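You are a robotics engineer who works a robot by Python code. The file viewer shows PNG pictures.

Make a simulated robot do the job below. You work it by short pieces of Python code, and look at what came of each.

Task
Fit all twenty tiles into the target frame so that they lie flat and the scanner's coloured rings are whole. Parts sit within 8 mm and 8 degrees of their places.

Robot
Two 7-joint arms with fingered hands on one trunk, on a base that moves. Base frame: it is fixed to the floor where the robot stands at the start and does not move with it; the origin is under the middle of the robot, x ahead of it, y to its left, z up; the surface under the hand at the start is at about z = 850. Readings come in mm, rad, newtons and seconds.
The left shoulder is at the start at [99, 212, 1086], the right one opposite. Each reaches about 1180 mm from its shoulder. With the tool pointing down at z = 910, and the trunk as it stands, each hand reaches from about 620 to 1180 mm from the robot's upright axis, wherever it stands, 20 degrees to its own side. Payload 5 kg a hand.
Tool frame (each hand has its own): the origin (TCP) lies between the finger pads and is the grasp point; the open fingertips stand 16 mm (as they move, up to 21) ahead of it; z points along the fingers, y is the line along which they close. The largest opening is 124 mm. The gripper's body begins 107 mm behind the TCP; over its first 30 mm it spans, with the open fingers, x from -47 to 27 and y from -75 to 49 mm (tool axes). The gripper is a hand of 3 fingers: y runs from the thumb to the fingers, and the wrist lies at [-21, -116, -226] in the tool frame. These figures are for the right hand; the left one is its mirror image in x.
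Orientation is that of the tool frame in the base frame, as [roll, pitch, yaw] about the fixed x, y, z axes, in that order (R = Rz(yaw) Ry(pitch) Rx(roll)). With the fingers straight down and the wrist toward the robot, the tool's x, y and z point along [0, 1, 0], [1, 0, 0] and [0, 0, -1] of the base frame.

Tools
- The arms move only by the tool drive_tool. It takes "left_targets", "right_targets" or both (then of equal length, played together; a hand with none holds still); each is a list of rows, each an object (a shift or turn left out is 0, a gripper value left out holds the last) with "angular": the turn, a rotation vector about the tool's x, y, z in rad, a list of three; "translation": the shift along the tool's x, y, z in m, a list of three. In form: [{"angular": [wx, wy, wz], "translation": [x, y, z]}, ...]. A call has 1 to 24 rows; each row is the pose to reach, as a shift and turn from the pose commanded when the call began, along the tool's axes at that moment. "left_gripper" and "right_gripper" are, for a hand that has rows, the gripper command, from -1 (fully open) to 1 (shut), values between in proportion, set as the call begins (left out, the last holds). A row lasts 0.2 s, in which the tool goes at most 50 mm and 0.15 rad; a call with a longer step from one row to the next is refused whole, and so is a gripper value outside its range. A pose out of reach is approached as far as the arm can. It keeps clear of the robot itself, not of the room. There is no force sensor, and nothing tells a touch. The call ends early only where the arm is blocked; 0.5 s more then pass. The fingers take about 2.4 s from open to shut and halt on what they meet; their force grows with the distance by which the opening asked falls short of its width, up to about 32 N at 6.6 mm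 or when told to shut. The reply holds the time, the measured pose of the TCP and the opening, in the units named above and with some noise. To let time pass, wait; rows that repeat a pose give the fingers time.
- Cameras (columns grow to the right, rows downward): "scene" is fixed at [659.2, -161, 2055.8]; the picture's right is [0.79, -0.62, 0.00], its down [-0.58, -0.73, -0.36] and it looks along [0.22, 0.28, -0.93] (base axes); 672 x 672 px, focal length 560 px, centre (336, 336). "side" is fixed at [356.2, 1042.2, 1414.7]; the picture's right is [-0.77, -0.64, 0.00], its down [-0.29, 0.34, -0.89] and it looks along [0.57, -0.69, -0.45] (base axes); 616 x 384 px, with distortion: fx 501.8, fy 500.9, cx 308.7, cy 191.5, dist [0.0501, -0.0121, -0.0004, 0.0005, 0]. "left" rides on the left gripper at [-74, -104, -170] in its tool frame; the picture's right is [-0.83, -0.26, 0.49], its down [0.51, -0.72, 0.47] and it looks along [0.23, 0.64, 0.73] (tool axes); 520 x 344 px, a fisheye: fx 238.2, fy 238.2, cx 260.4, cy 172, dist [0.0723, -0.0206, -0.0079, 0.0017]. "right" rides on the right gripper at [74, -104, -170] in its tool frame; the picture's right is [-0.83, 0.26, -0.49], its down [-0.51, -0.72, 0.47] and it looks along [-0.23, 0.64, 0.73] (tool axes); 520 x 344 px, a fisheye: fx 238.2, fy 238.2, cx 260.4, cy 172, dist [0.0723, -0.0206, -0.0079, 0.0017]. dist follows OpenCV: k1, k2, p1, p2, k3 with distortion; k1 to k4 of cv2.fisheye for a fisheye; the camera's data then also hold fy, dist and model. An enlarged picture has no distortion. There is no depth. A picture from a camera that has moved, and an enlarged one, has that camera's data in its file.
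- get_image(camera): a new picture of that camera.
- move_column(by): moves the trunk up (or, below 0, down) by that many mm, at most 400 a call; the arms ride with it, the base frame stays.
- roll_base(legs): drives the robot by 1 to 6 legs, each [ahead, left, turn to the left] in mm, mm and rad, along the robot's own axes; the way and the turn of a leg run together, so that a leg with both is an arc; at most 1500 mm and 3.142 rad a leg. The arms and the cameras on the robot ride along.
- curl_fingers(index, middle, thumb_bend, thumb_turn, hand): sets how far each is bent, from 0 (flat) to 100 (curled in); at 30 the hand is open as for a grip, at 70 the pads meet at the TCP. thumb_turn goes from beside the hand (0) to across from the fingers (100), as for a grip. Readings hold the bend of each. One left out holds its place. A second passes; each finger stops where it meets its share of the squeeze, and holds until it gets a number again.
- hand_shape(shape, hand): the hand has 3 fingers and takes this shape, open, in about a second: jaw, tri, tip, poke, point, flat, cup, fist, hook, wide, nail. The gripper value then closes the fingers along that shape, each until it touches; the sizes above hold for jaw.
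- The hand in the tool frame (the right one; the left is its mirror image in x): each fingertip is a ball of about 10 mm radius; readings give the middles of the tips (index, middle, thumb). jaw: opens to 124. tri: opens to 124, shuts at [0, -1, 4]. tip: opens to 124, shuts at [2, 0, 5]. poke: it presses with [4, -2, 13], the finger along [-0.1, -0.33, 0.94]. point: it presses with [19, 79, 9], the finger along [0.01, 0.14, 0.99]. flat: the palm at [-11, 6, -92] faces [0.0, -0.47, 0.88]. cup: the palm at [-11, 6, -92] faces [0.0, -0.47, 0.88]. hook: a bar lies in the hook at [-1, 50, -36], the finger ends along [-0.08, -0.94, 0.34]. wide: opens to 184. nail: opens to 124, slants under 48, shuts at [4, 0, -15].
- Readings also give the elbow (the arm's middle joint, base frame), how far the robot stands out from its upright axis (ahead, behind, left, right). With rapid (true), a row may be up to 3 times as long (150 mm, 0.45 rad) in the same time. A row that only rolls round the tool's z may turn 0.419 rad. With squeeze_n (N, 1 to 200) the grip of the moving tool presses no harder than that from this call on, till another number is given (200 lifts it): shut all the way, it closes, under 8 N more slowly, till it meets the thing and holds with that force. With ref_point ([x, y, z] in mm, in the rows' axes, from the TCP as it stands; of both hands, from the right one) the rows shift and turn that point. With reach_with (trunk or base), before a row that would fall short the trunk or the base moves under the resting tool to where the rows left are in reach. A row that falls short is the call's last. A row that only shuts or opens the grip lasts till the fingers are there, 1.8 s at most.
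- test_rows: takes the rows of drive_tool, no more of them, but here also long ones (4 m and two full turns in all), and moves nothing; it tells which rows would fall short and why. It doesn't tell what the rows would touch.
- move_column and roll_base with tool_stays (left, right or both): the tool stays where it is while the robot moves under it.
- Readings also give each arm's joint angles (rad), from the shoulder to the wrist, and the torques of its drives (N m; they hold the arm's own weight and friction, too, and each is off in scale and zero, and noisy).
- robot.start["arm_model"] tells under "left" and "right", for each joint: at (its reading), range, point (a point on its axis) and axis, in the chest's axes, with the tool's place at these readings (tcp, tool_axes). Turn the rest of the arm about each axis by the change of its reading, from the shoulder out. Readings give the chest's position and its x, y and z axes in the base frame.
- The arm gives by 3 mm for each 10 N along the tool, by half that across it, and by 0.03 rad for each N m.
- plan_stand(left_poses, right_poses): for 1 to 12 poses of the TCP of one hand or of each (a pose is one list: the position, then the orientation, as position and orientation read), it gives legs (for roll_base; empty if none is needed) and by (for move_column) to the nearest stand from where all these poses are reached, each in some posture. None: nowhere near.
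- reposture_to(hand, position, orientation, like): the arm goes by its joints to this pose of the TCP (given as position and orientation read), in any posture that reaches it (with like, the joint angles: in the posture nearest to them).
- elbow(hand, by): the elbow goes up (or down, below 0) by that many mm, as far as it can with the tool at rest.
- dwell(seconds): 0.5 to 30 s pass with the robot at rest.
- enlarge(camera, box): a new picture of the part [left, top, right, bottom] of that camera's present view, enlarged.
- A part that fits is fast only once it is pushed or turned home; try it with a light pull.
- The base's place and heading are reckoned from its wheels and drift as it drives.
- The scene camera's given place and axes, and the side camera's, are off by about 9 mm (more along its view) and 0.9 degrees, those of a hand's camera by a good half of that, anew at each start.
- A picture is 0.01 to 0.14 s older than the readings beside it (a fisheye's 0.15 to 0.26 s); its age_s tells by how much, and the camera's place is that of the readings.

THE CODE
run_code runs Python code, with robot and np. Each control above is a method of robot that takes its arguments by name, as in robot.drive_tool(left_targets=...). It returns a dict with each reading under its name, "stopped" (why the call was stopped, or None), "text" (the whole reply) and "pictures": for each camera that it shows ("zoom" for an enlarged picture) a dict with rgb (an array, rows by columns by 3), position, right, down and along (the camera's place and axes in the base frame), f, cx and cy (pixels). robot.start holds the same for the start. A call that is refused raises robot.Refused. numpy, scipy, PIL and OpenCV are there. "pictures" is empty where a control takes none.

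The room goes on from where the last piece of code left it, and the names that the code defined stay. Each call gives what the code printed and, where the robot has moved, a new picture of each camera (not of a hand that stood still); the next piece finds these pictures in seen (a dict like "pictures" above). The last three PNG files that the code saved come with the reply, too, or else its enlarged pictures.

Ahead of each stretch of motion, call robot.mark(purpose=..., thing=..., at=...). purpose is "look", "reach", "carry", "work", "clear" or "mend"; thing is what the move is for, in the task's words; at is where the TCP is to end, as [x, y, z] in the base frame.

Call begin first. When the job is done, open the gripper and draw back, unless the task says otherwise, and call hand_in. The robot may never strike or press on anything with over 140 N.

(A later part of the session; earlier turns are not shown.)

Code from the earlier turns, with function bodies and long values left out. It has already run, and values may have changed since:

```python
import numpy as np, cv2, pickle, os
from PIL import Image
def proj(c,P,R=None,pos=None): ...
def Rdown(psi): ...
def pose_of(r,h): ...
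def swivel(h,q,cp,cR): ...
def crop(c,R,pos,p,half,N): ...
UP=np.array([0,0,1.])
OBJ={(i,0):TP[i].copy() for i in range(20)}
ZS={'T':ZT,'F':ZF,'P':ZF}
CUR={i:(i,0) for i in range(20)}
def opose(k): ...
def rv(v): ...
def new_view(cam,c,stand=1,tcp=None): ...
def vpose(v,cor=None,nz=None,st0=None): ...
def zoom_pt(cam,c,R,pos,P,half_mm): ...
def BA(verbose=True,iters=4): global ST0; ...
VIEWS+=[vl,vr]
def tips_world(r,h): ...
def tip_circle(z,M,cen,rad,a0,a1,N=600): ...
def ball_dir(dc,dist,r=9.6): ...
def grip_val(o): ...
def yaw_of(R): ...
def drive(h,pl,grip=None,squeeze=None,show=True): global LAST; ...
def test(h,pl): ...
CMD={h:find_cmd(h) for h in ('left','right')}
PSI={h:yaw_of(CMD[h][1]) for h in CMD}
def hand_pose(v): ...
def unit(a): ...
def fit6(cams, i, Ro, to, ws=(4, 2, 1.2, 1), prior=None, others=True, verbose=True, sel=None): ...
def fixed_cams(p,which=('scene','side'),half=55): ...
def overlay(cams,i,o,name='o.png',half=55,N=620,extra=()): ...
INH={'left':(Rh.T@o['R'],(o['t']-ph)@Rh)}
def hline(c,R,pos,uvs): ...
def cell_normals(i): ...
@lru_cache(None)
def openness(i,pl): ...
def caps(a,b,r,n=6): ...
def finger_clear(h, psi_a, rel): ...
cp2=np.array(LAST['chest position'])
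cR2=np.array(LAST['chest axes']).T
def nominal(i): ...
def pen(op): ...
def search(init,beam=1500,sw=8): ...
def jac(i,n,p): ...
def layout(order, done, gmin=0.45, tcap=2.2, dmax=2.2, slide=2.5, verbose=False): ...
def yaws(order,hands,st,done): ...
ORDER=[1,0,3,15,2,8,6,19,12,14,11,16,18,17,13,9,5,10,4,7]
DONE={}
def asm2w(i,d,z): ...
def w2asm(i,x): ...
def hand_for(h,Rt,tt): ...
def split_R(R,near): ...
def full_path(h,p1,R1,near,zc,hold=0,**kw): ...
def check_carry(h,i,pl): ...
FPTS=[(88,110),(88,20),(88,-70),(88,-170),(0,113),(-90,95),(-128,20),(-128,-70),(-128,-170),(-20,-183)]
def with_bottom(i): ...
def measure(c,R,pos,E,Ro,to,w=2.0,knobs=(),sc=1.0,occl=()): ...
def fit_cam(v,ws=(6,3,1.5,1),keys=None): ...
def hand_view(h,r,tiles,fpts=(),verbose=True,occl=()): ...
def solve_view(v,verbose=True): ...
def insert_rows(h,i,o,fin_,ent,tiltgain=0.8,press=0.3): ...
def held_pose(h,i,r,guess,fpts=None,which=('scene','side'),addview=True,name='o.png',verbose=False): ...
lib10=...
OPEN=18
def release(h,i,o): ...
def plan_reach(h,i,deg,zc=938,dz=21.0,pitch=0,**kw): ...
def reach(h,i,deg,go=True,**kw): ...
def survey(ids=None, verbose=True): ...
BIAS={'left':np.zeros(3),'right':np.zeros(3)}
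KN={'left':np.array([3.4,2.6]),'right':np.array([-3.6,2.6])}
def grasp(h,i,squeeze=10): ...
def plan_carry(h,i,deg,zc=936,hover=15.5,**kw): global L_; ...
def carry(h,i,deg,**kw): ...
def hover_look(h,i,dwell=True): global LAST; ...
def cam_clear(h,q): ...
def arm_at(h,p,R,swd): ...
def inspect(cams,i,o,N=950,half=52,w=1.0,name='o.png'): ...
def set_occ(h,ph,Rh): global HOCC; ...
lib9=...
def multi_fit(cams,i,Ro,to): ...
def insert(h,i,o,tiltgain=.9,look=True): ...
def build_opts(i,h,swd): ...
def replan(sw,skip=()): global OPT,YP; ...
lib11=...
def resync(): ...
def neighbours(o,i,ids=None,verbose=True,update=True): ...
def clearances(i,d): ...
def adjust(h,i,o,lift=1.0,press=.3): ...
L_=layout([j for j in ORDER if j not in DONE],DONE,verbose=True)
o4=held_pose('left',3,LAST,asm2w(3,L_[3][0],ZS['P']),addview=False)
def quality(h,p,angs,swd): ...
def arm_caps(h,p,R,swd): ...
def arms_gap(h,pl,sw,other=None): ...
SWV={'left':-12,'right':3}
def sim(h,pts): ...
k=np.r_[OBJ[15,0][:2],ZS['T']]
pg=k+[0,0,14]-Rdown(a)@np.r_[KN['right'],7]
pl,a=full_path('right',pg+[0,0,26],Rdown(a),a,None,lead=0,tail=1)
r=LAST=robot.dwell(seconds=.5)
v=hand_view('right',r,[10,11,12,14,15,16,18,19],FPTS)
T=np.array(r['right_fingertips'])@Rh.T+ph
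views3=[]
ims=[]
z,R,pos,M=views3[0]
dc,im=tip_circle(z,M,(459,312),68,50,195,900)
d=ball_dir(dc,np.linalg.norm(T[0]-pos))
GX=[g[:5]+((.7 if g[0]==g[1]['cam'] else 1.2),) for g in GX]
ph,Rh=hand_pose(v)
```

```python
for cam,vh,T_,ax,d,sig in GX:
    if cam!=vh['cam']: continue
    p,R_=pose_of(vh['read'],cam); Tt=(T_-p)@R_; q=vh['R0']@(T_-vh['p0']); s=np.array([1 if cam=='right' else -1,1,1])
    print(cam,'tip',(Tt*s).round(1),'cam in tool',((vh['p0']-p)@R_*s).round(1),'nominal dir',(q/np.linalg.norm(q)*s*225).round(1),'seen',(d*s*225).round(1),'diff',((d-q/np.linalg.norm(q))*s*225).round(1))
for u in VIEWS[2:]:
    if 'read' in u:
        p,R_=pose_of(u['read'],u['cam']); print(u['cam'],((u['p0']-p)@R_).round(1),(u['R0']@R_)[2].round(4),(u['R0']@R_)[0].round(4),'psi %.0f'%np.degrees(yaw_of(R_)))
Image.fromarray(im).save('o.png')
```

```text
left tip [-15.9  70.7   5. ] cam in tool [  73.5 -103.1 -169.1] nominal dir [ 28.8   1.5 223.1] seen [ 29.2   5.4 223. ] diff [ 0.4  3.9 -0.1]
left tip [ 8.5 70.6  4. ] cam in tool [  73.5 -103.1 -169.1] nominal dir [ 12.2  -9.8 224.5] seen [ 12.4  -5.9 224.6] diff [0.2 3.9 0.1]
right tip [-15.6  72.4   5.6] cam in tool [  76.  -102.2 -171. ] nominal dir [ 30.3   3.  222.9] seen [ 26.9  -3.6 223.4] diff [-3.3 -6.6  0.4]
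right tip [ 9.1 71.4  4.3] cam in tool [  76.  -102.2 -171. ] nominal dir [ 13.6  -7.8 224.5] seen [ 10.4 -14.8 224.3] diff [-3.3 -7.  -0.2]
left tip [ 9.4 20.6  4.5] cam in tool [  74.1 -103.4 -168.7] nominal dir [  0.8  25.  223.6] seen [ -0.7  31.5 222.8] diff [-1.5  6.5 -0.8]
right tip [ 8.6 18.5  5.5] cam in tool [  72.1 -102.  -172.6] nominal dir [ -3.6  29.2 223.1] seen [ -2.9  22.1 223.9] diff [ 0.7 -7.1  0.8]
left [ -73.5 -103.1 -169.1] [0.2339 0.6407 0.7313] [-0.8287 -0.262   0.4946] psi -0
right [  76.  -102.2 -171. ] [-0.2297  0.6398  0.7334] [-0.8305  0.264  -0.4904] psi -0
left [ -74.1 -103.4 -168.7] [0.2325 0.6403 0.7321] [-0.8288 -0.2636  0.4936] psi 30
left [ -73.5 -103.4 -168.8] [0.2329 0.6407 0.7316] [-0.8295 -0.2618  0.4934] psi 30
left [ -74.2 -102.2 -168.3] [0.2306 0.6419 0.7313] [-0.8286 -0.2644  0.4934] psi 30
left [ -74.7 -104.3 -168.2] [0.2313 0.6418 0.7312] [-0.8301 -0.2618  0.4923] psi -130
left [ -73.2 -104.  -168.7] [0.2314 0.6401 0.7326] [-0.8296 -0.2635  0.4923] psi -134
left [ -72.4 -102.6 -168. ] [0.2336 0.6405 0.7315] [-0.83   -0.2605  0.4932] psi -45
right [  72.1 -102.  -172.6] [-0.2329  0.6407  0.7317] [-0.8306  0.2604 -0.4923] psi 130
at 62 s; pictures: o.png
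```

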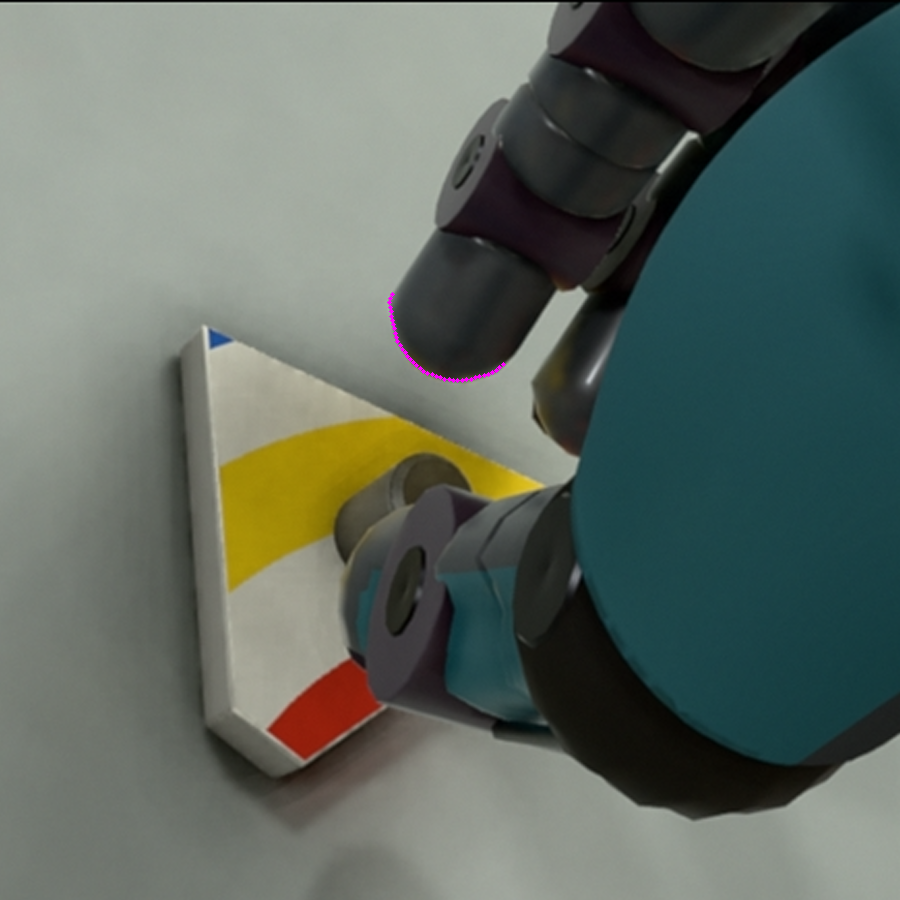

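```python
MR={}
for h in ('left','right'):
    s=1 if h=='right' else -1; A=np.array([[-.8300,.2622*s,-.4923*s],[0,0,0],[-.2318*s,.6407,.7319]]); A[1]=np.cross(A[2],A[0]); U_,_,Vt=np.linalg.svd(A); MR[h]=(U_@Vt,np.array([74.*s,-104,-170]))
def hand_nom(v):
    Rm,m=MR[v['cam']]; Rh=v['R0'].T@Rm; return v['p0']-Rh@m,Rh
def hand_pose(v):
    p,R=hand_nom(v); Q=rv(v['nz'][:3]); return Q@(p-v['tcp'])+v['tcp']+v['nz'][3:],Q@R
G2_=[]
for cam,vh,T_,ax,d,sig in GX:
    p,R_=pose_of(vh['read'],vh['cam']); pn,Rn=hand_nom(vh); G2_.append((cam,vh,pn+Rn@((T_-p)@R_),ax,d,sig))
GX=G2_; NZS=np.r_[[0.0015]*3,[1.0]*3]
BA(iters=6); resync(); print([(u['cam'][0],(u['nz']*[1e3,1e3,1e3,1,1,1]).round(1).tolist()) for u in VIEWS[2:]])
ph,Rh=hand_pose(v); print((opose((15,0))[1]-ph)@Rh, ph-CMD['right'][0])
for u in VIEWS[4:]:
    if 'read' in u: print(u['cam'],'true-read',(hand_pose(u)[0]-u['tcp']).round(1))
lib11=lib11.replace("R,pos=vpose(v); ph,Rh=pose_of(r,h)\n","R,pos=vpose(v); ph,Rh=hand_pose(v)\n"); exec(lib11)
print((o4['t']-hand_pose(o4['view'])[0])@hand_pose(o4['view'])[1])
```

```text
left [-0.  -0.6];left [-0.5 -0.1];right [-0.8  0.4];right [-0.4  0.5];side [ 1.5 -1.3];side [ 1.6 -1.3];side [-0.3  0.2];side [-0.2  1.2];side [0.5 0.8];scene [-1. -0.];left [-0.7  0.3];right [-0.4 -0.4];BA rms 0.144 Z {'T': np.float64(861.49), 'F': np.float64(867.44), 'P': np.float64(867.44)} sdZ 0.95 sc 0.9983 F [761.95 217.53] -4.85 [0.38 0.38]
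  scene [-0.64 -0.02  0.45] [ -1.1 -13.4  -1.8] [0.7 0.6 1.5]
  side [ 0.41  0.33 -0.35] [-9.1 -6.6 14.4] [0.9 0.9 1.1]
  left [0.01 0.02 0.23] [-1.5 -4.3 11.2] [0.5 0.5 0.7]
  right [-0.23 -0.16 -0.44] [2.7 4.8 3.7] [0.6 0.6 0.9]
  st0 [ 1.608e+00  3.305e+00 -2.000e-03]
[('l', [-1.0, 1.1, -0.8, 0.4, 0.0, -0.7]), ('r', [1.1, -1.3, 0.4, -0.2, 0.4, -0.3]), ('l', [-2.4, 0.2, -0.9, 1.6, 0.7, -1.0]), ('r', [-1.8, 1.0, -0.1, 0.3, -0.1, -1.3]), ('l', [0.4, -1.0, -0.2, -0.0, 0.1, 0.3]), ('l', [0.3, -0.0, 0.2, -0.4, -0.1, -0.2]), ('l', [0.4, 0.3, 1.6, -1.3, 0.7, 0.0]), ('l', [-0.6, -1.3, 0.8, 0.1, -0.2, 1.6]), ('l', [0.2, -1.9, 1.0, -0.3, 0.2, 1.0]), ('l', [-1.3, -1.7, -1.8, -1.1, -0.2, 0.9]), ('r', [-1.2, -0.1, 0.3, 0.1, -1.9, -0.7])]
[-4.39265616  4.09831305 47.37782688] [1.16363998 1.02303108 0.2998032 ]
left true-read [ 2.5  1.7 -1.7]
right true-read [ 1.9  2.3 -0.6]
left true-read [ 0.3  0.4 -1. ]
left true-read [-0.2  0.8 -1.3]
left true-read [ 0.7  1.4 -1.5]
left true-read [-0.5  0.3 -0.2]
left true-read [ 0.3 -0.1 -0.4]
left true-read [ 1.1  0.2 -1.1]
right true-read [0.5 0.9 2. ]
[ 4.09737011  1.4597522  20.2474079 ]
at 62 s; pictures: none, as the robot has not moved
```

```python
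KN={'left':np.array([4.0,2.0]),'right':np.array([-4.0,2.0])}
dk=(opose((15,0))[1]-ph)@Rh; p0,R0=CMD['right']; pg=p0+Rh@(dk-np.r_[KN['right'],20.6])
pl=[(np.r_[p0[:2]+a*(pg-p0)[:2],p0[2]+b*(pg-p0)[2]],R0) for a,b in ((.6,.25),(1,.65),(1,.92),(1,1))]
r=drive('right',pl)
g=grasp('right',15)
def settle_guess(h):
    # once lifted, the tile hangs tipped about 2.5 degrees toward the fingers
    Ri,ti=INH[h]; want=unit([np.radians(-.6 if h=='left' else .6),np.radians(2.2),-1]); n=Ri[:,2]; Q=rv(np.cross(n,want)); c=ti+14*n
    INH[h]=(Q@Ri,c+Q@(ti-c)+[0,0,.3])
settle_guess('right'); pl,a1,ok=plan_carry('right',15,-6); print(arms_gap('right',pl,SWV))
```

```text
right t 63.1 pos [ 911.5 -189.   880.2] err [-0.3 -0.6 -1.6] [ 0.1  4.  -2.5] open 18.5 elbow [ 595. -405. 1206.] q [ 1.72  0.91 -1.55  1.31  2.08 -1.57 -1.92] chest z 1292.8
  tips [[8.7, 7.7, 4.1], [-16.3, 10.8, 5.1], [0.9, -12.9, 3.5]] opening 4.9
  in hand [-4.3  1.7 19.2] tilt [2.2 1. ] turned -4.1 shift [-0.   2.3  1.7] n [133] frac 0.99
15:1.5 2:1.6 8:2.2 6:2.2 19:2.2 12:2.0 14:1.7 11:2.2 16:2.1 18:2.2 17:2.2 13:1.9 9:1.5 5:1.6 10:1.9 4:1.6 7:1.6
carry right 15 21 rows to -5 deg; clear 15.6; every row is in reach final [0.61 0.58 0.04] entry [-0.45 -1.92]
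(221, 182)
at 65 s; pictures: scene, right, side, g.png
```

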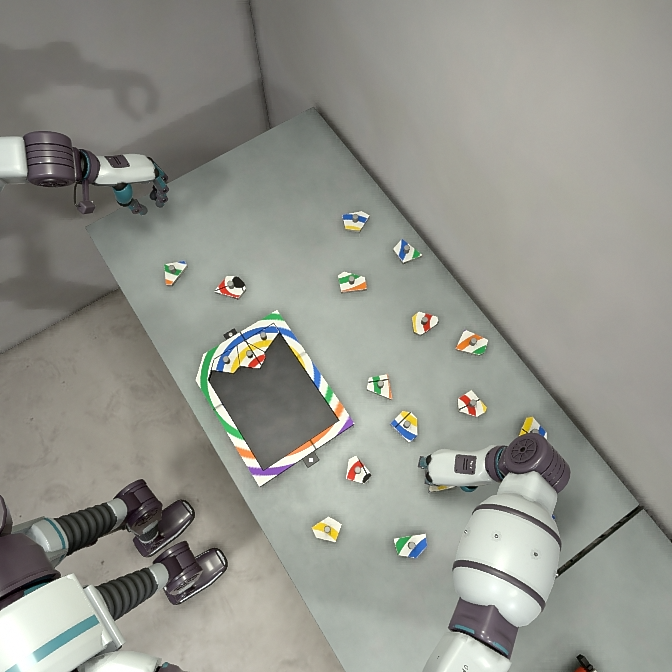

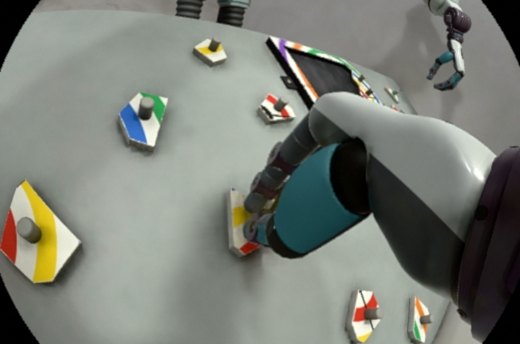

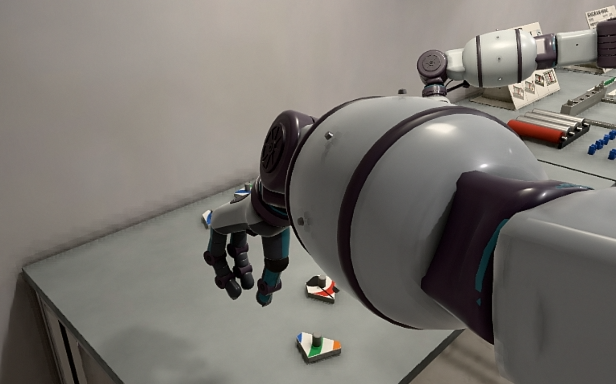

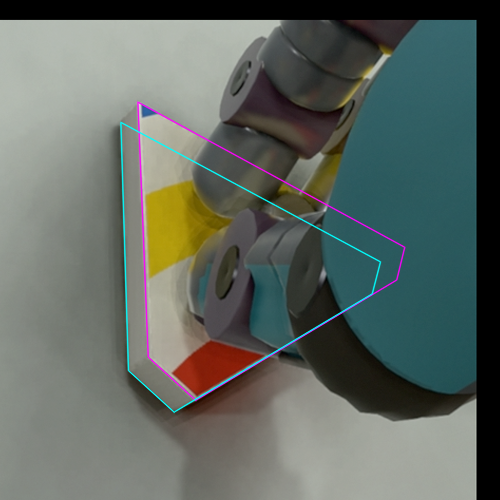

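```python
BIAS['right']=np.array([.8,.8,.3])
def report(o,i):
    global L_
    neighbours(o,i); L_=layout([j for j in ORDER if j not in DONE],DONE)
    d=w2asm(i,np.r_[o['t'][:2],o['yaw']]); print('  entry',(L_[i][1]*[1,1,57.3]).round(2),'room %.1f'%L_[i][2],'final',(L_[i][0]*[1,1,57.3]).round(2),'error',((d-L_[i][1])*[1,1,57.3]).round(2),'tilt',o['tilt'].round(1),'hand-only diff',(o['hand']['t']-o['t']).round(2),'true-cmd',(hand_pose(o['view'])[0]-CMD[o['view']['cam']][0]).round(1))
o=carry('right',15,-6); report(o,15)
```

```text
15:1.5 2:1.6 8:2.2 6:2.2 19:2.2 12:2.0 14:1.7 11:2.2 16:2.1 18:2.2 17:2.2 13:1.9 9:1.5 5:1.6 10:1.9 4:1.6 7:1.6
carry right 15 21 rows to -5 deg; clear 16.1; every row is in reach final [0.61 0.58 0.04] entry [-0.45 -1.92]
right t 69.4 pos [815.8 253.8 902.1] err [ 0.5  1.4 -0. ] [5.7 1.3 0.4] open 4.5 elbow [ 710. -203. 1132.] q [ 1.63  0.4  -1.61  2.09  0.54 -1.7   1.74] chest z 1293.3
BA rms 0.144 Z {'T': np.float64(861.54), 'F': np.float64(867.49), 'P': np.float64(867.49)} sdZ 0.94 sc 0.9982 F [762.04 217.58] -4.85 [0.37 0.36]
  tile 15 t [817.15 249.25 883.13] yaw -3.47 tilt [-0.08  0.24] n [111] frac 0.99 rms 0.08 sd [0.48 0.47 0.25] [0.27 0.16 0.54]
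  tile 15 t [816.99 249.3  883.19] yaw -3.64 tilt [0.46 0.52] n [111, 140, 0] frac 0.99 rms 0.09 sd [0.3  0.17 0.07] [0.05 0.03 0.11]
  frame pts 490 nz [-0.  -0.6  0.7 -0.7 -0.4 -0.6] in hand [-4.3  1.  19.8] [0.5 2.7] asm [-1.52 -2.12  1.2 ] height 15.70
  nb 0 [197, 0] frac 0.99 sd 0.18 asm [0.72 0.05 0.41] was [0.79 0.23 0.3 ] 
  nb 3 [265, 9] frac 0.99 sd 0.15 asm [-0.29  0.57 -0.05] was [-0.2   0.82 -0.14] 
  entry [-0.49 -2.12  0.04] room 1.6 final [0.61 0.38 0.04] error [-1.03  0.01  1.16] tilt [0.5 0.5] hand-only diff [ 0.16 -0.05 -0.06] true-cmd [0.2 1.  0.9]
at 70 s; pictures: scene, right, side, o.png
```

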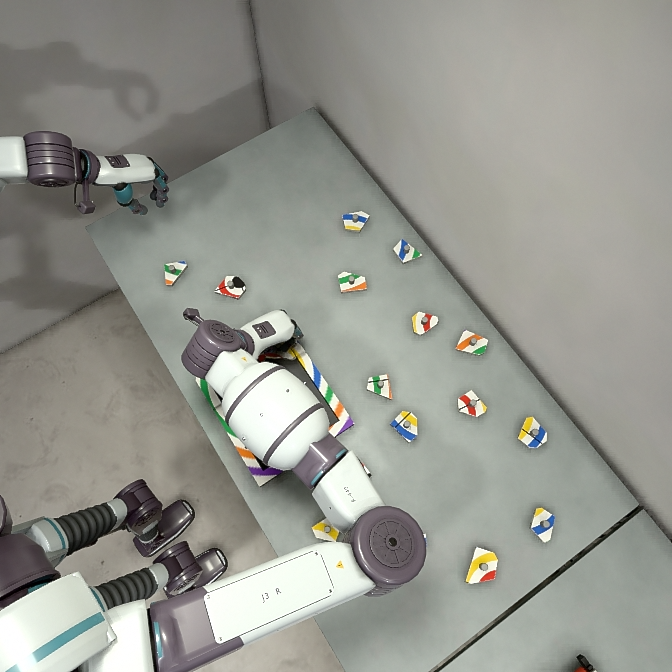

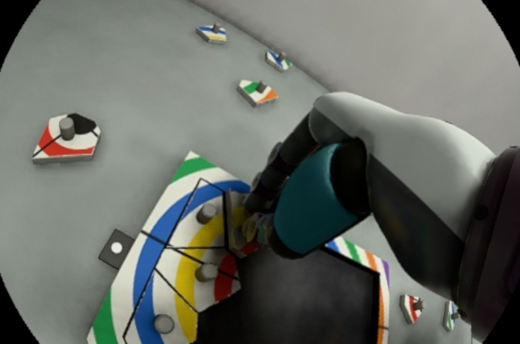

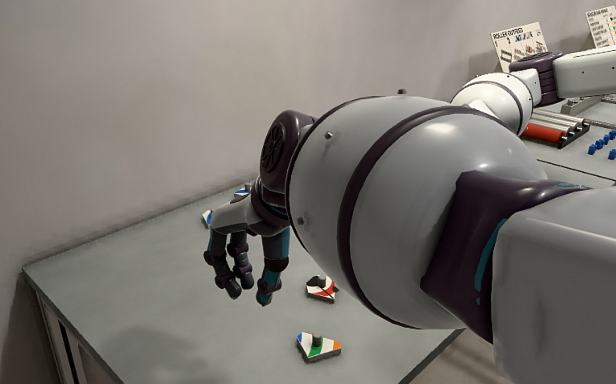

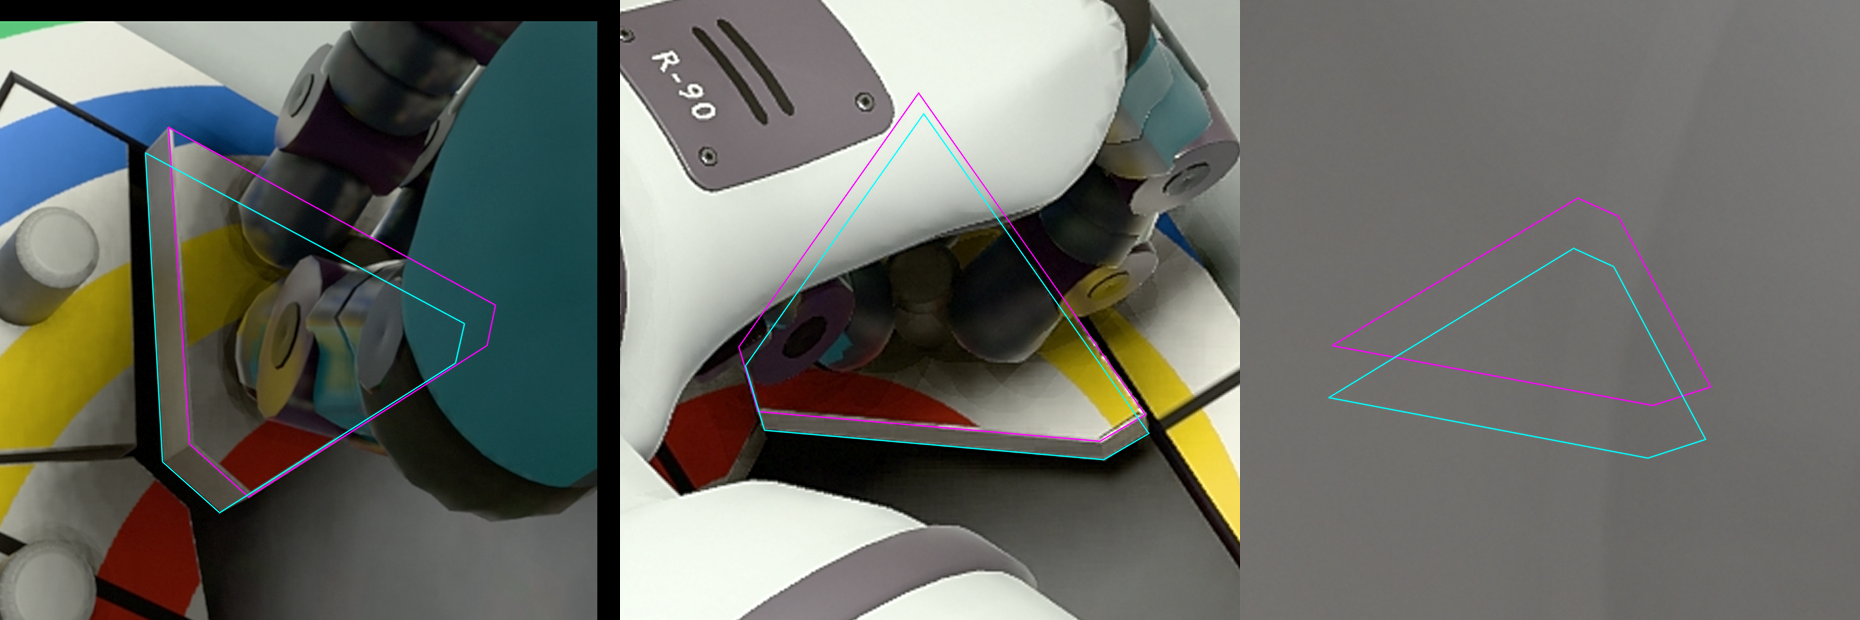

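```python
def seat(h,i,o):
    o2=insert(h,i,o); neighbours(o2,i); d=w2asm(i,np.r_[o2['t'][:2],o2['yaw']]); print('  off target',((d-L_[i][0])*[1,1,57.3]).round(2),'gaps',clearances(i,d)); return o2
o2=seat('right',15,o)
```

```text
right t 71.4 pos [818.  254.6 886.6] err [ 0.4 -0.3  0.5] [ 4.1  0.1 -2.4] open 4.5 elbow [ 710. -197. 1120.] q [ 1.61  0.39 -1.62  2.07  0.51 -1.71  1.76] chest z 1293.1
  tile 15 t [819.26 251.36 868.59] yaw -4.83 tilt [0.29 0.78] n [82] frac 0.98 rms 0.10 sd [1.19 0.49 0.34] [0.3  0.19 0.59]
  tile 15 t [819.42 251.31 868.28] yaw -4.61 tilt [0.64 0.57] n [82, 86, 0] frac 0.98 rms 0.10 sd [0.68 0.26 0.16] [0.06 0.1  0.17]
  frame pts 510 nz [-0.  -2.2  0.9 -1.2 -0.7  1.3] in hand [-4.2  0.7 19.8] [-0.1  3.4] asm [0.73 0.09 0.24] height 0.78
  nb 0 [179, 0] frac 1.00 sd 0.19 asm [ 0.71 -0.    0.4 ] was [0.72 0.05 0.41] 
  nb 3 [270, 16] frac 0.98 sd 0.14 asm [-0.28  0.56 -0.1 ] was [-0.29  0.57 -0.05] 
  off target [ 0.11 -0.29  0.2 ] gaps {3: [2.1, 2.1], 0: [0.8, 1.0], 'w': [0.2, 0.5]}
at 71 s; pictures: scene, right, side, o2.png
```

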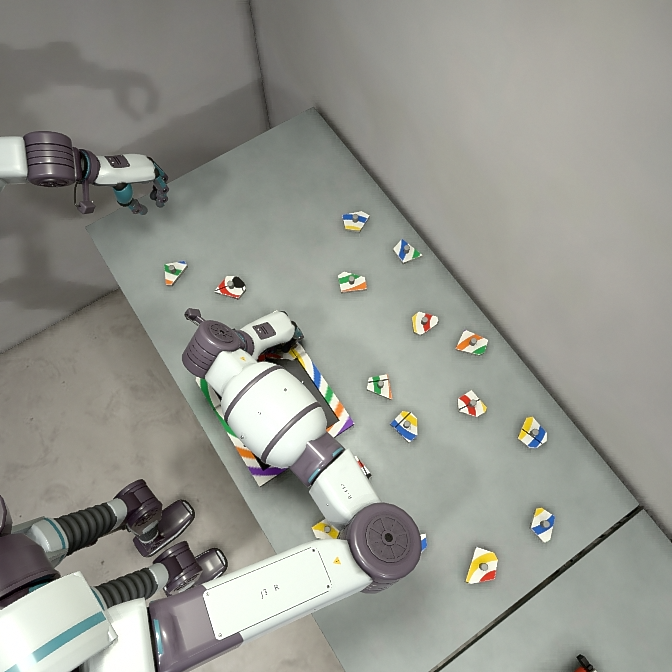

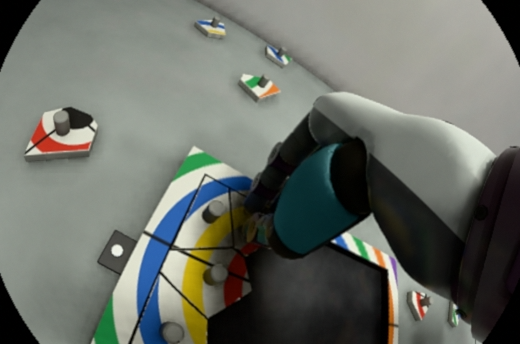

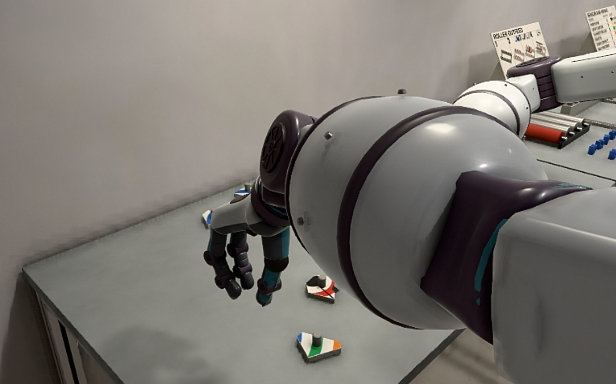

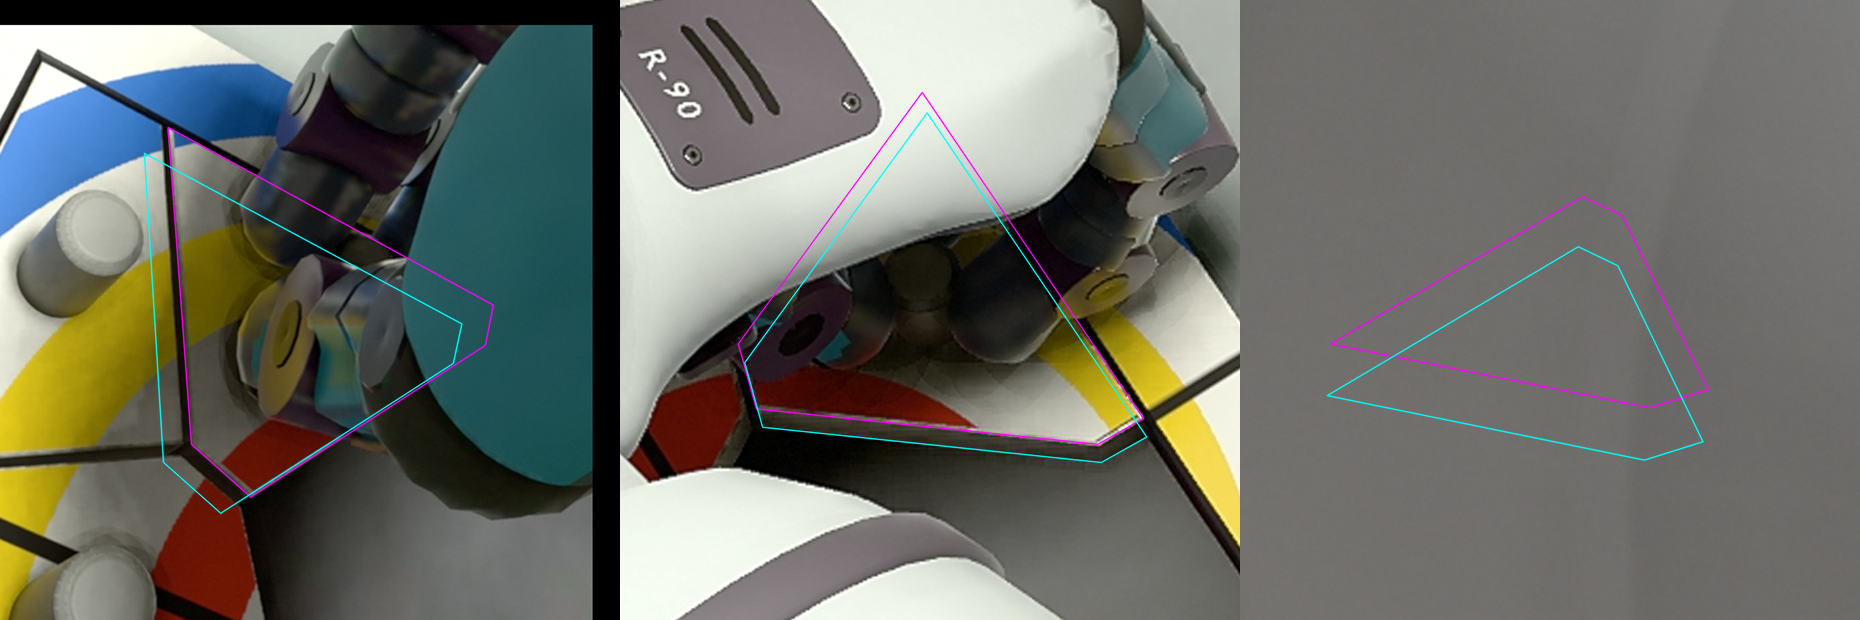

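```python
def check_knob(h,i):
    r=LAST; c=robot.get_image(camera=h)['pictures'][h]; v=new_view(h,c,1,np.array(r[h+'_position'],float)); R,pos=vpose(v); ph,Rh=hand_pose(v)
    Ro,to=opose(CUR[i]); z=zoom_pt(h,c,R,pos,to,60); set_occ(h,ph,Rh)
    o=fit6([(z,R,pos)],i,Ro,to,ws=(6,3,1.5,1),prior=(Ro,to,np.r_[.005,.005,.03,4,4,4]),verbose=False); set_occ(None,0,0)
    if o is None: print('  knob not seen'); return None
    k=(o['t']-ph)@Rh; overlay([(z,R,pos)],i,o,'k.png',N=500); print('  knob in tool',k.round(1),'n',o['n'],'frac %.2f'%o['frac'],'swivel %.0f'%np.degrees(swivel(h,np.array(r[h+'_joint angles']),cp2,cR2)),'cam',np.round(cam_clear(h,np.array(r[h+'_joint angles']))))
    return k
lib10=lib10.replace("dz=21.0","dz=20.6"); exec(lib10)
pl=reach('right',2,15,go=False); print(arms_gap('right',pl,SWV))
release('right',15,o2)
r=reach('right',2,15); k=check_knob('right',2); survey()
```

```text
reach right 2 16 rows; every row is in reach
(203, 60)
reach right 2 16 rows; every row is in reach
right t 76.4 pos [1162.9  410.9  882.2] err [0.2 0.1 0.4] [ 5.1 -3.4  2.4] open 19.5 elbow [ 734.   66. 1164.] q [ 1.71 -0.16 -1.46  0.67  0.88 -0.93  0.72] chest z 1292.5
  knob in tool [-4.6  2.  22.2] n [112] frac 0.93 swivel -13 cam [-67.  89.]
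  placed 1 278 0.08 moved [ 0.01 -0.01  0.  ] asm [-0.95  0.37  0.85]
  placed 0 244 0.06 moved [ 0.08  0.22 -0.09] asm [0.78 0.23 0.31]
  placed 3 288 0.08 moved [ 0.1   0.24 -0.03] asm [-0.21  0.81 -0.13]
  placed 15 195 0.07 moved [ 0.13 -0.04 -0.13] asm [0.86 0.06 0.11]
at 76 s; pictures: scene, right, side, k.png
```

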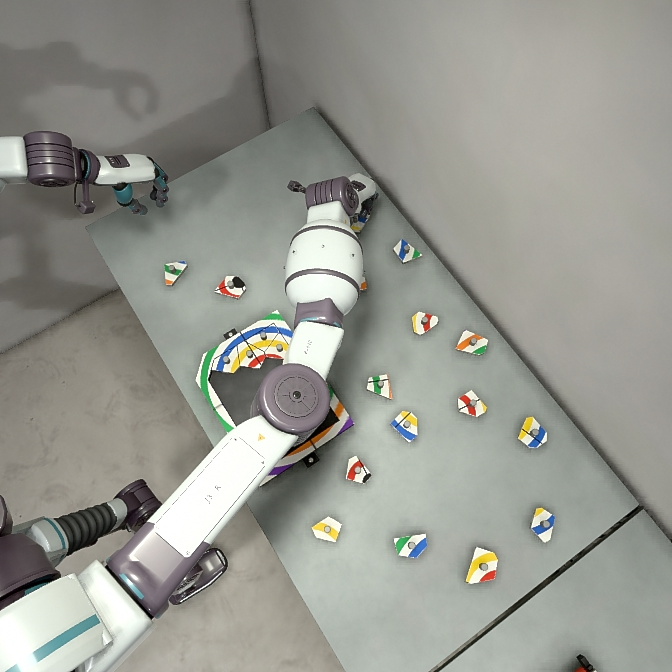

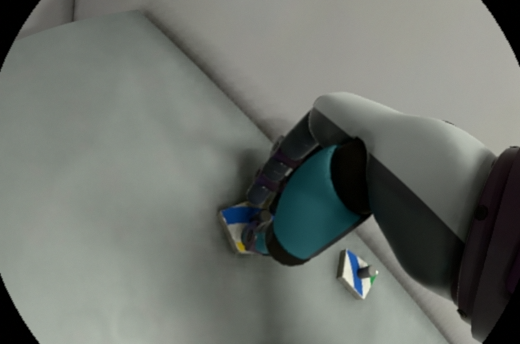

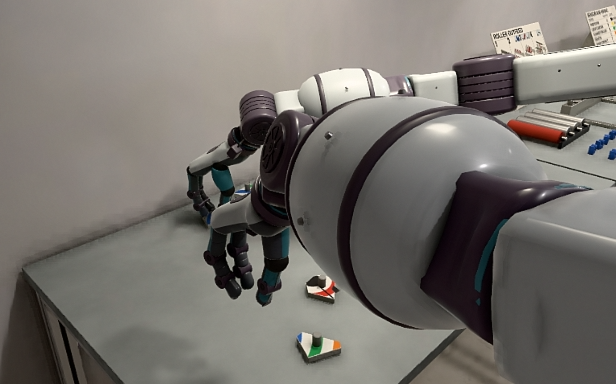

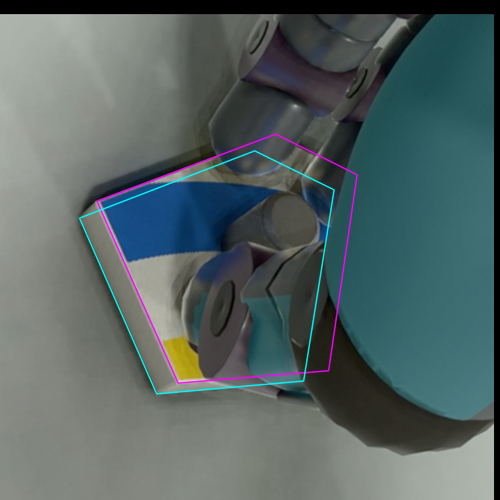

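```python
def take(h,i,deg):
    g=grasp(h,i); assert g['frac']>.85 and g['n'][0]>50
    settle_guess(h); pl,a1,ok=plan_carry(h,i,deg); gp=arms_gap(h,pl,SWV); print('  arms, wall',gp); assert ok and gp[0]>40 and gp[1]>5
    robot.mark(purpose='carry',thing='tile',at=(pl[-1][0]-[0,0,15.5]).round().tolist())
    drive(h,pl); PSI[h]=a1; q=np.array(LAST[h+'_joint angles']); SWV[h]=np.degrees(swivel(h,q,cp2,cR2)); print('  swivel %.0f'%SWV[h],'cam',np.round(cam_clear(h,q)))
    o=hover_look(h,i); report(o,i); return o
SWV['right']=-12
o=take('right',2,129)
```

```text
tips [[9.0, 9.6, 4.9], [-16.5, 12.0, 4.3], [1.2, -11.9, 2.8]] opening 3.5
  in hand [-4.2  2.  19.4] tilt [ 2.1 -0.6] turned -1.3 shift [1.7 0.5 1.6] n [148] frac 1.00
2:1.6 8:2.2 6:2.2 19:2.2 12:2.0 14:1.7 11:2.2 16:2.2 18:2.2 17:2.2 13:1.7 9:1.5 5:1.6 10:1.9 4:1.5 7:1.6
carry right 2 18 rows to 127 deg; clear 4.7; every row is in reach final [-0.44  0.03  0.08] entry [ 0.56 -2.47]
  arms, wall (245, 60)
right t 82.5 pos [671.3 261.9 901.3] err [-0.7  0.7 -1.1] [ 0.1  2.  -0.9] open 2.8 elbow [ 683. -258. 1127.] q [ 1.6   0.53 -1.5   2.    1.74 -1.12 -0.87] chest z 1291.1
  swivel -11 cam [57. 95.]
BA rms 0.145 Z {'T': np.float64(861.54), 'F': np.float64(867.51), 'P': np.float64(867.51)} sdZ 0.94 sc 0.9982 F [762.08 217.67] -4.85 [0.34 0.34]
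  tile 2 t [674.25 266.88 883.25] yaw -7.36 tilt [-0.01  0.26] n [145] frac 1.00 rms 0.07 sd [0.41 0.35 0.18] [0.05 0.21 0.43]
  tile 2 t [674.22 266.92 883.04] yaw -7.16 tilt [-0.54  0.6 ] n [145, 77, 2] frac 0.98 rms 0.09 sd [0.29 0.3  0.13] [0.04 0.09 0.21]
  frame pts 764 nz [ 1.8 -1.   0.6 -0.6 -0.5  1.1] in hand [-4.   1.9 19.7] [-0.1  2.2] asm [ 0.16 -1.52 -2.31] height 15.53
  nb 1 [71, 0] frac 1.00 sd 0.30 asm [-0.87  0.14  1.07] was [-0.95  0.37  0.85] 
  entry [ 0.56 -2.8   0.08] room 1.6 final [-0.43 -0.3   0.08] error [-0.4   1.27 -2.38] tilt [-0.5  0.6] hand-only diff [ 0.03 -0.04  0.21] true-cmd [0.8 1.4 0.3]
at 83 s; pictures: scene, right, side, g.png, o.png
```

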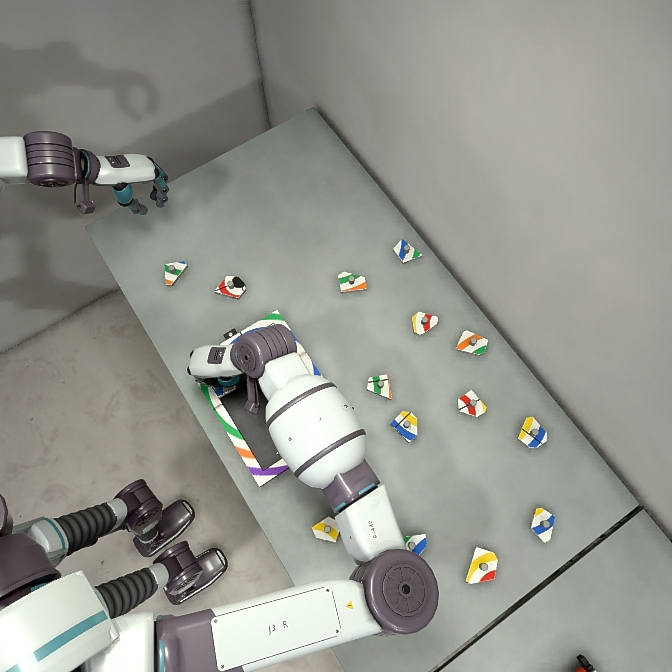

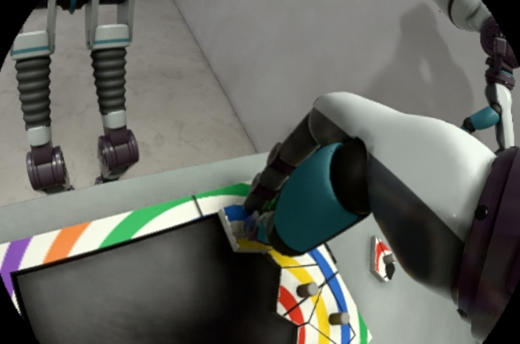

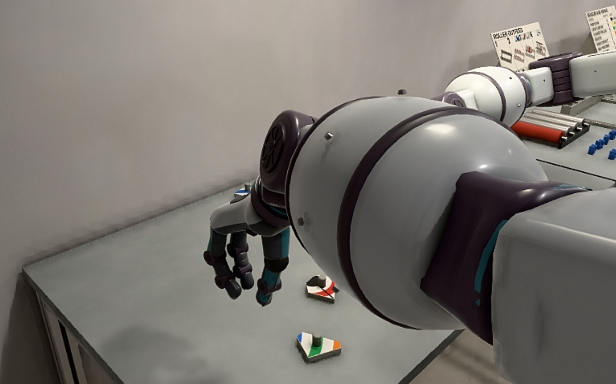

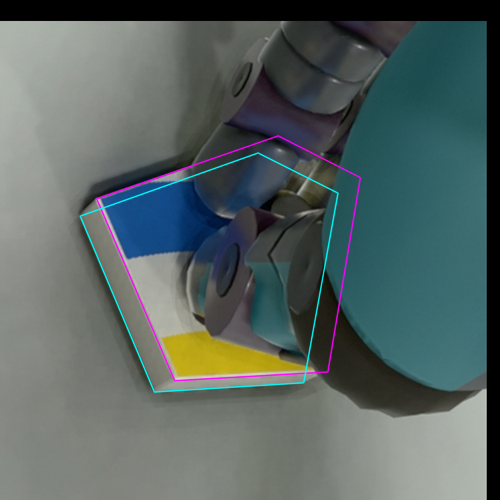

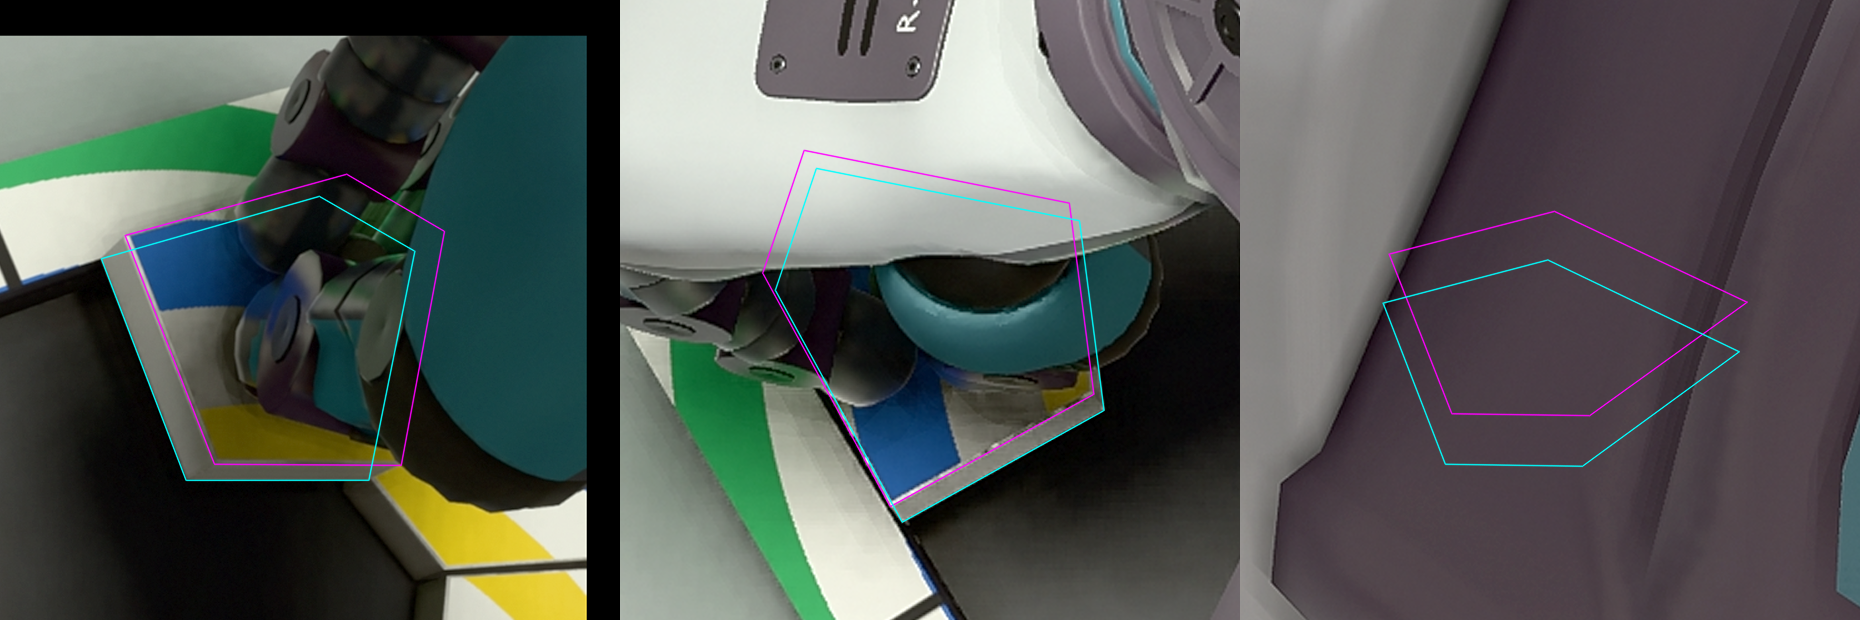

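```python
lib9=lib9.replace("hs=[h0-.5,max(h0-3,13.5) if h0>14 else h0,10,6,2.5,0.8,-press]; us=[0,0,0,0,.45,1,1]","hs=[h0-.3,max(h0-2,14) if h0>14 else h0,11,7,3,1.0,-press]; us=[0,0,0,0,.45,1,1]"); exec(lib9)
o2=seat('right',2,o)
```

```text
right t 84.5 pos [672.3 263.2 887.7] err [0.7 1.  1.2] [0.8 0.8 2.6] open 2.5 elbow [ 683. -252. 1114.] q [ 1.57  0.52 -1.51  1.98  1.73 -1.13 -0.94] chest z 1291.0
  tile 2 t [674.63 268.58 869.83] yaw -4.35 tilt [ 0.93 -0.03] n [131] frac 1.00 rms 0.08 sd [0.42 0.39 0.2 ] [0.07 0.23 0.46]
  tile 2 t [674.62 267.97 870.68] yaw -4.44 tilt [ 0.68 -0.29] n [133, 57, 3] frac 0.91 rms 0.15 sd [0.31 0.35 0.17] [0.05 0.08 0.2 ]
  frame pts 345 nz [ 0.9  0.8 -2.  -0.8  0.1  1.7] in hand [-3.5  1.4 18.5] [0.6 2.1] asm [ 0.47 -0.45  0.41] height 3.17
  nb 1 [72, 0] frac 1.00 sd 0.31 asm [-0.88  0.1   1.04] was [-0.87  0.14  1.07] 
  off target [ 0.9  -0.15  0.34] gaps {1: [0.1, 0.6], 'w': [1.5, 1.7, 1.4, 1.7]}
at 85 s; pictures: scene, right, side, o2.png
```

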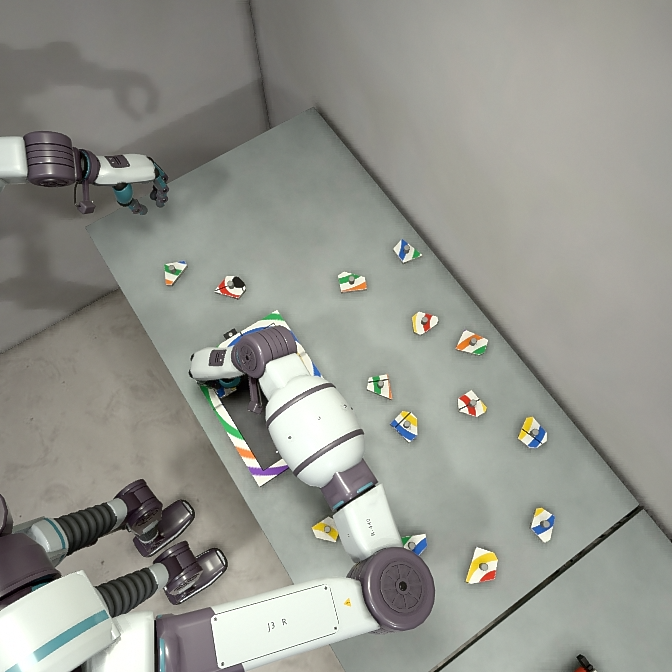

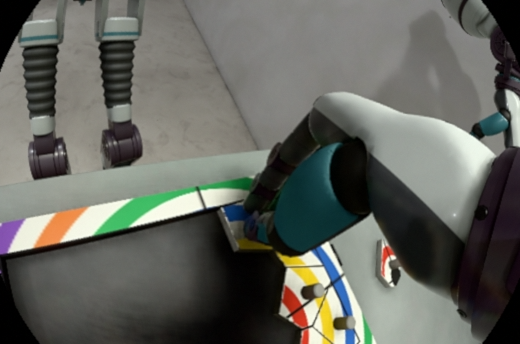

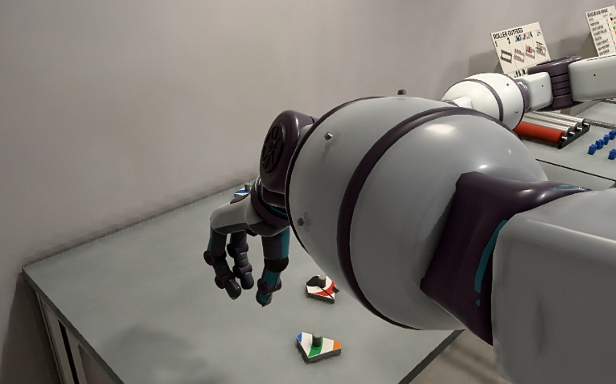

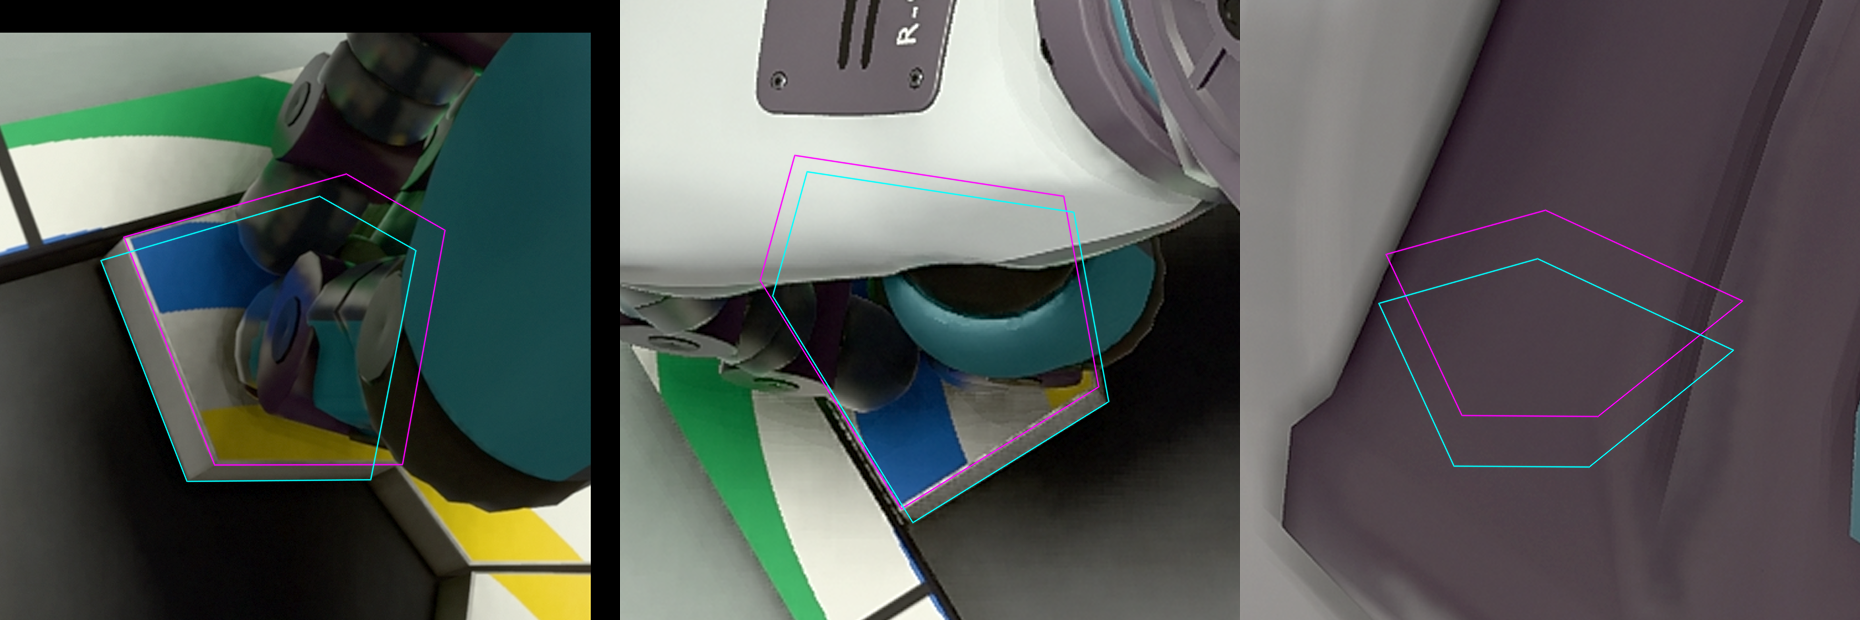

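```python
def recheck(h,i):
    global LAST,L_
    LAST=robot.dwell(seconds=.5); print('  err',(np.array(LAST[h+'_position'])-CMD[h][0]).round(1),'chest',LAST['chest position'])
    o=held_pose(h,i,LAST,asm2w(i,L_[i][0],ZS['P']),addview=False,name='o2.png'); neighbours(o,i); d=w2asm(i,np.r_[o['t'][:2],o['yaw']]); print('  off target',((d-L_[i][0])*[1,1,57.3]).round(2),'gaps',clearances(i,d)); return o
o3=recheck('right',2)
```

```text
err [0.6 0.9 1.3] chest [264.5, 165.3, 1291.0]
  tile 2 t [674.17 268.56 868.56] yaw -4.48 tilt [ 1.68 -0.02] n [128] frac 1.00 rms 0.09 sd [0.44 0.44 0.23] [0.07 0.23 0.47]
  tile 2 t [674.11 268.49 868.47] yaw -4.30 tilt [1.01 0.2 ] n [126, 76, 2] frac 0.99 rms 0.09 sd [0.3  0.39 0.18] [0.06 0.09 0.22]
  frame pts 340 nz [ 0.5  0.4 -2.  -1.3  0.1  0.1] in hand [-3.8  1.8 19.3] [0.4 1.5] asm [-0.08  0.03  0.55] height 0.96
  nb 1 [68, 0] frac 1.00 sd 0.33 asm [-1.04  0.11  0.95] was [-0.88  0.1   1.04] 
  off target [0.35 0.33 0.48] gaps {1: [0.2, 0.5], 'w': [0.7, 1.0, 0.8, 1.2]}
at 85 s; pictures: scene, side, o2.png
```

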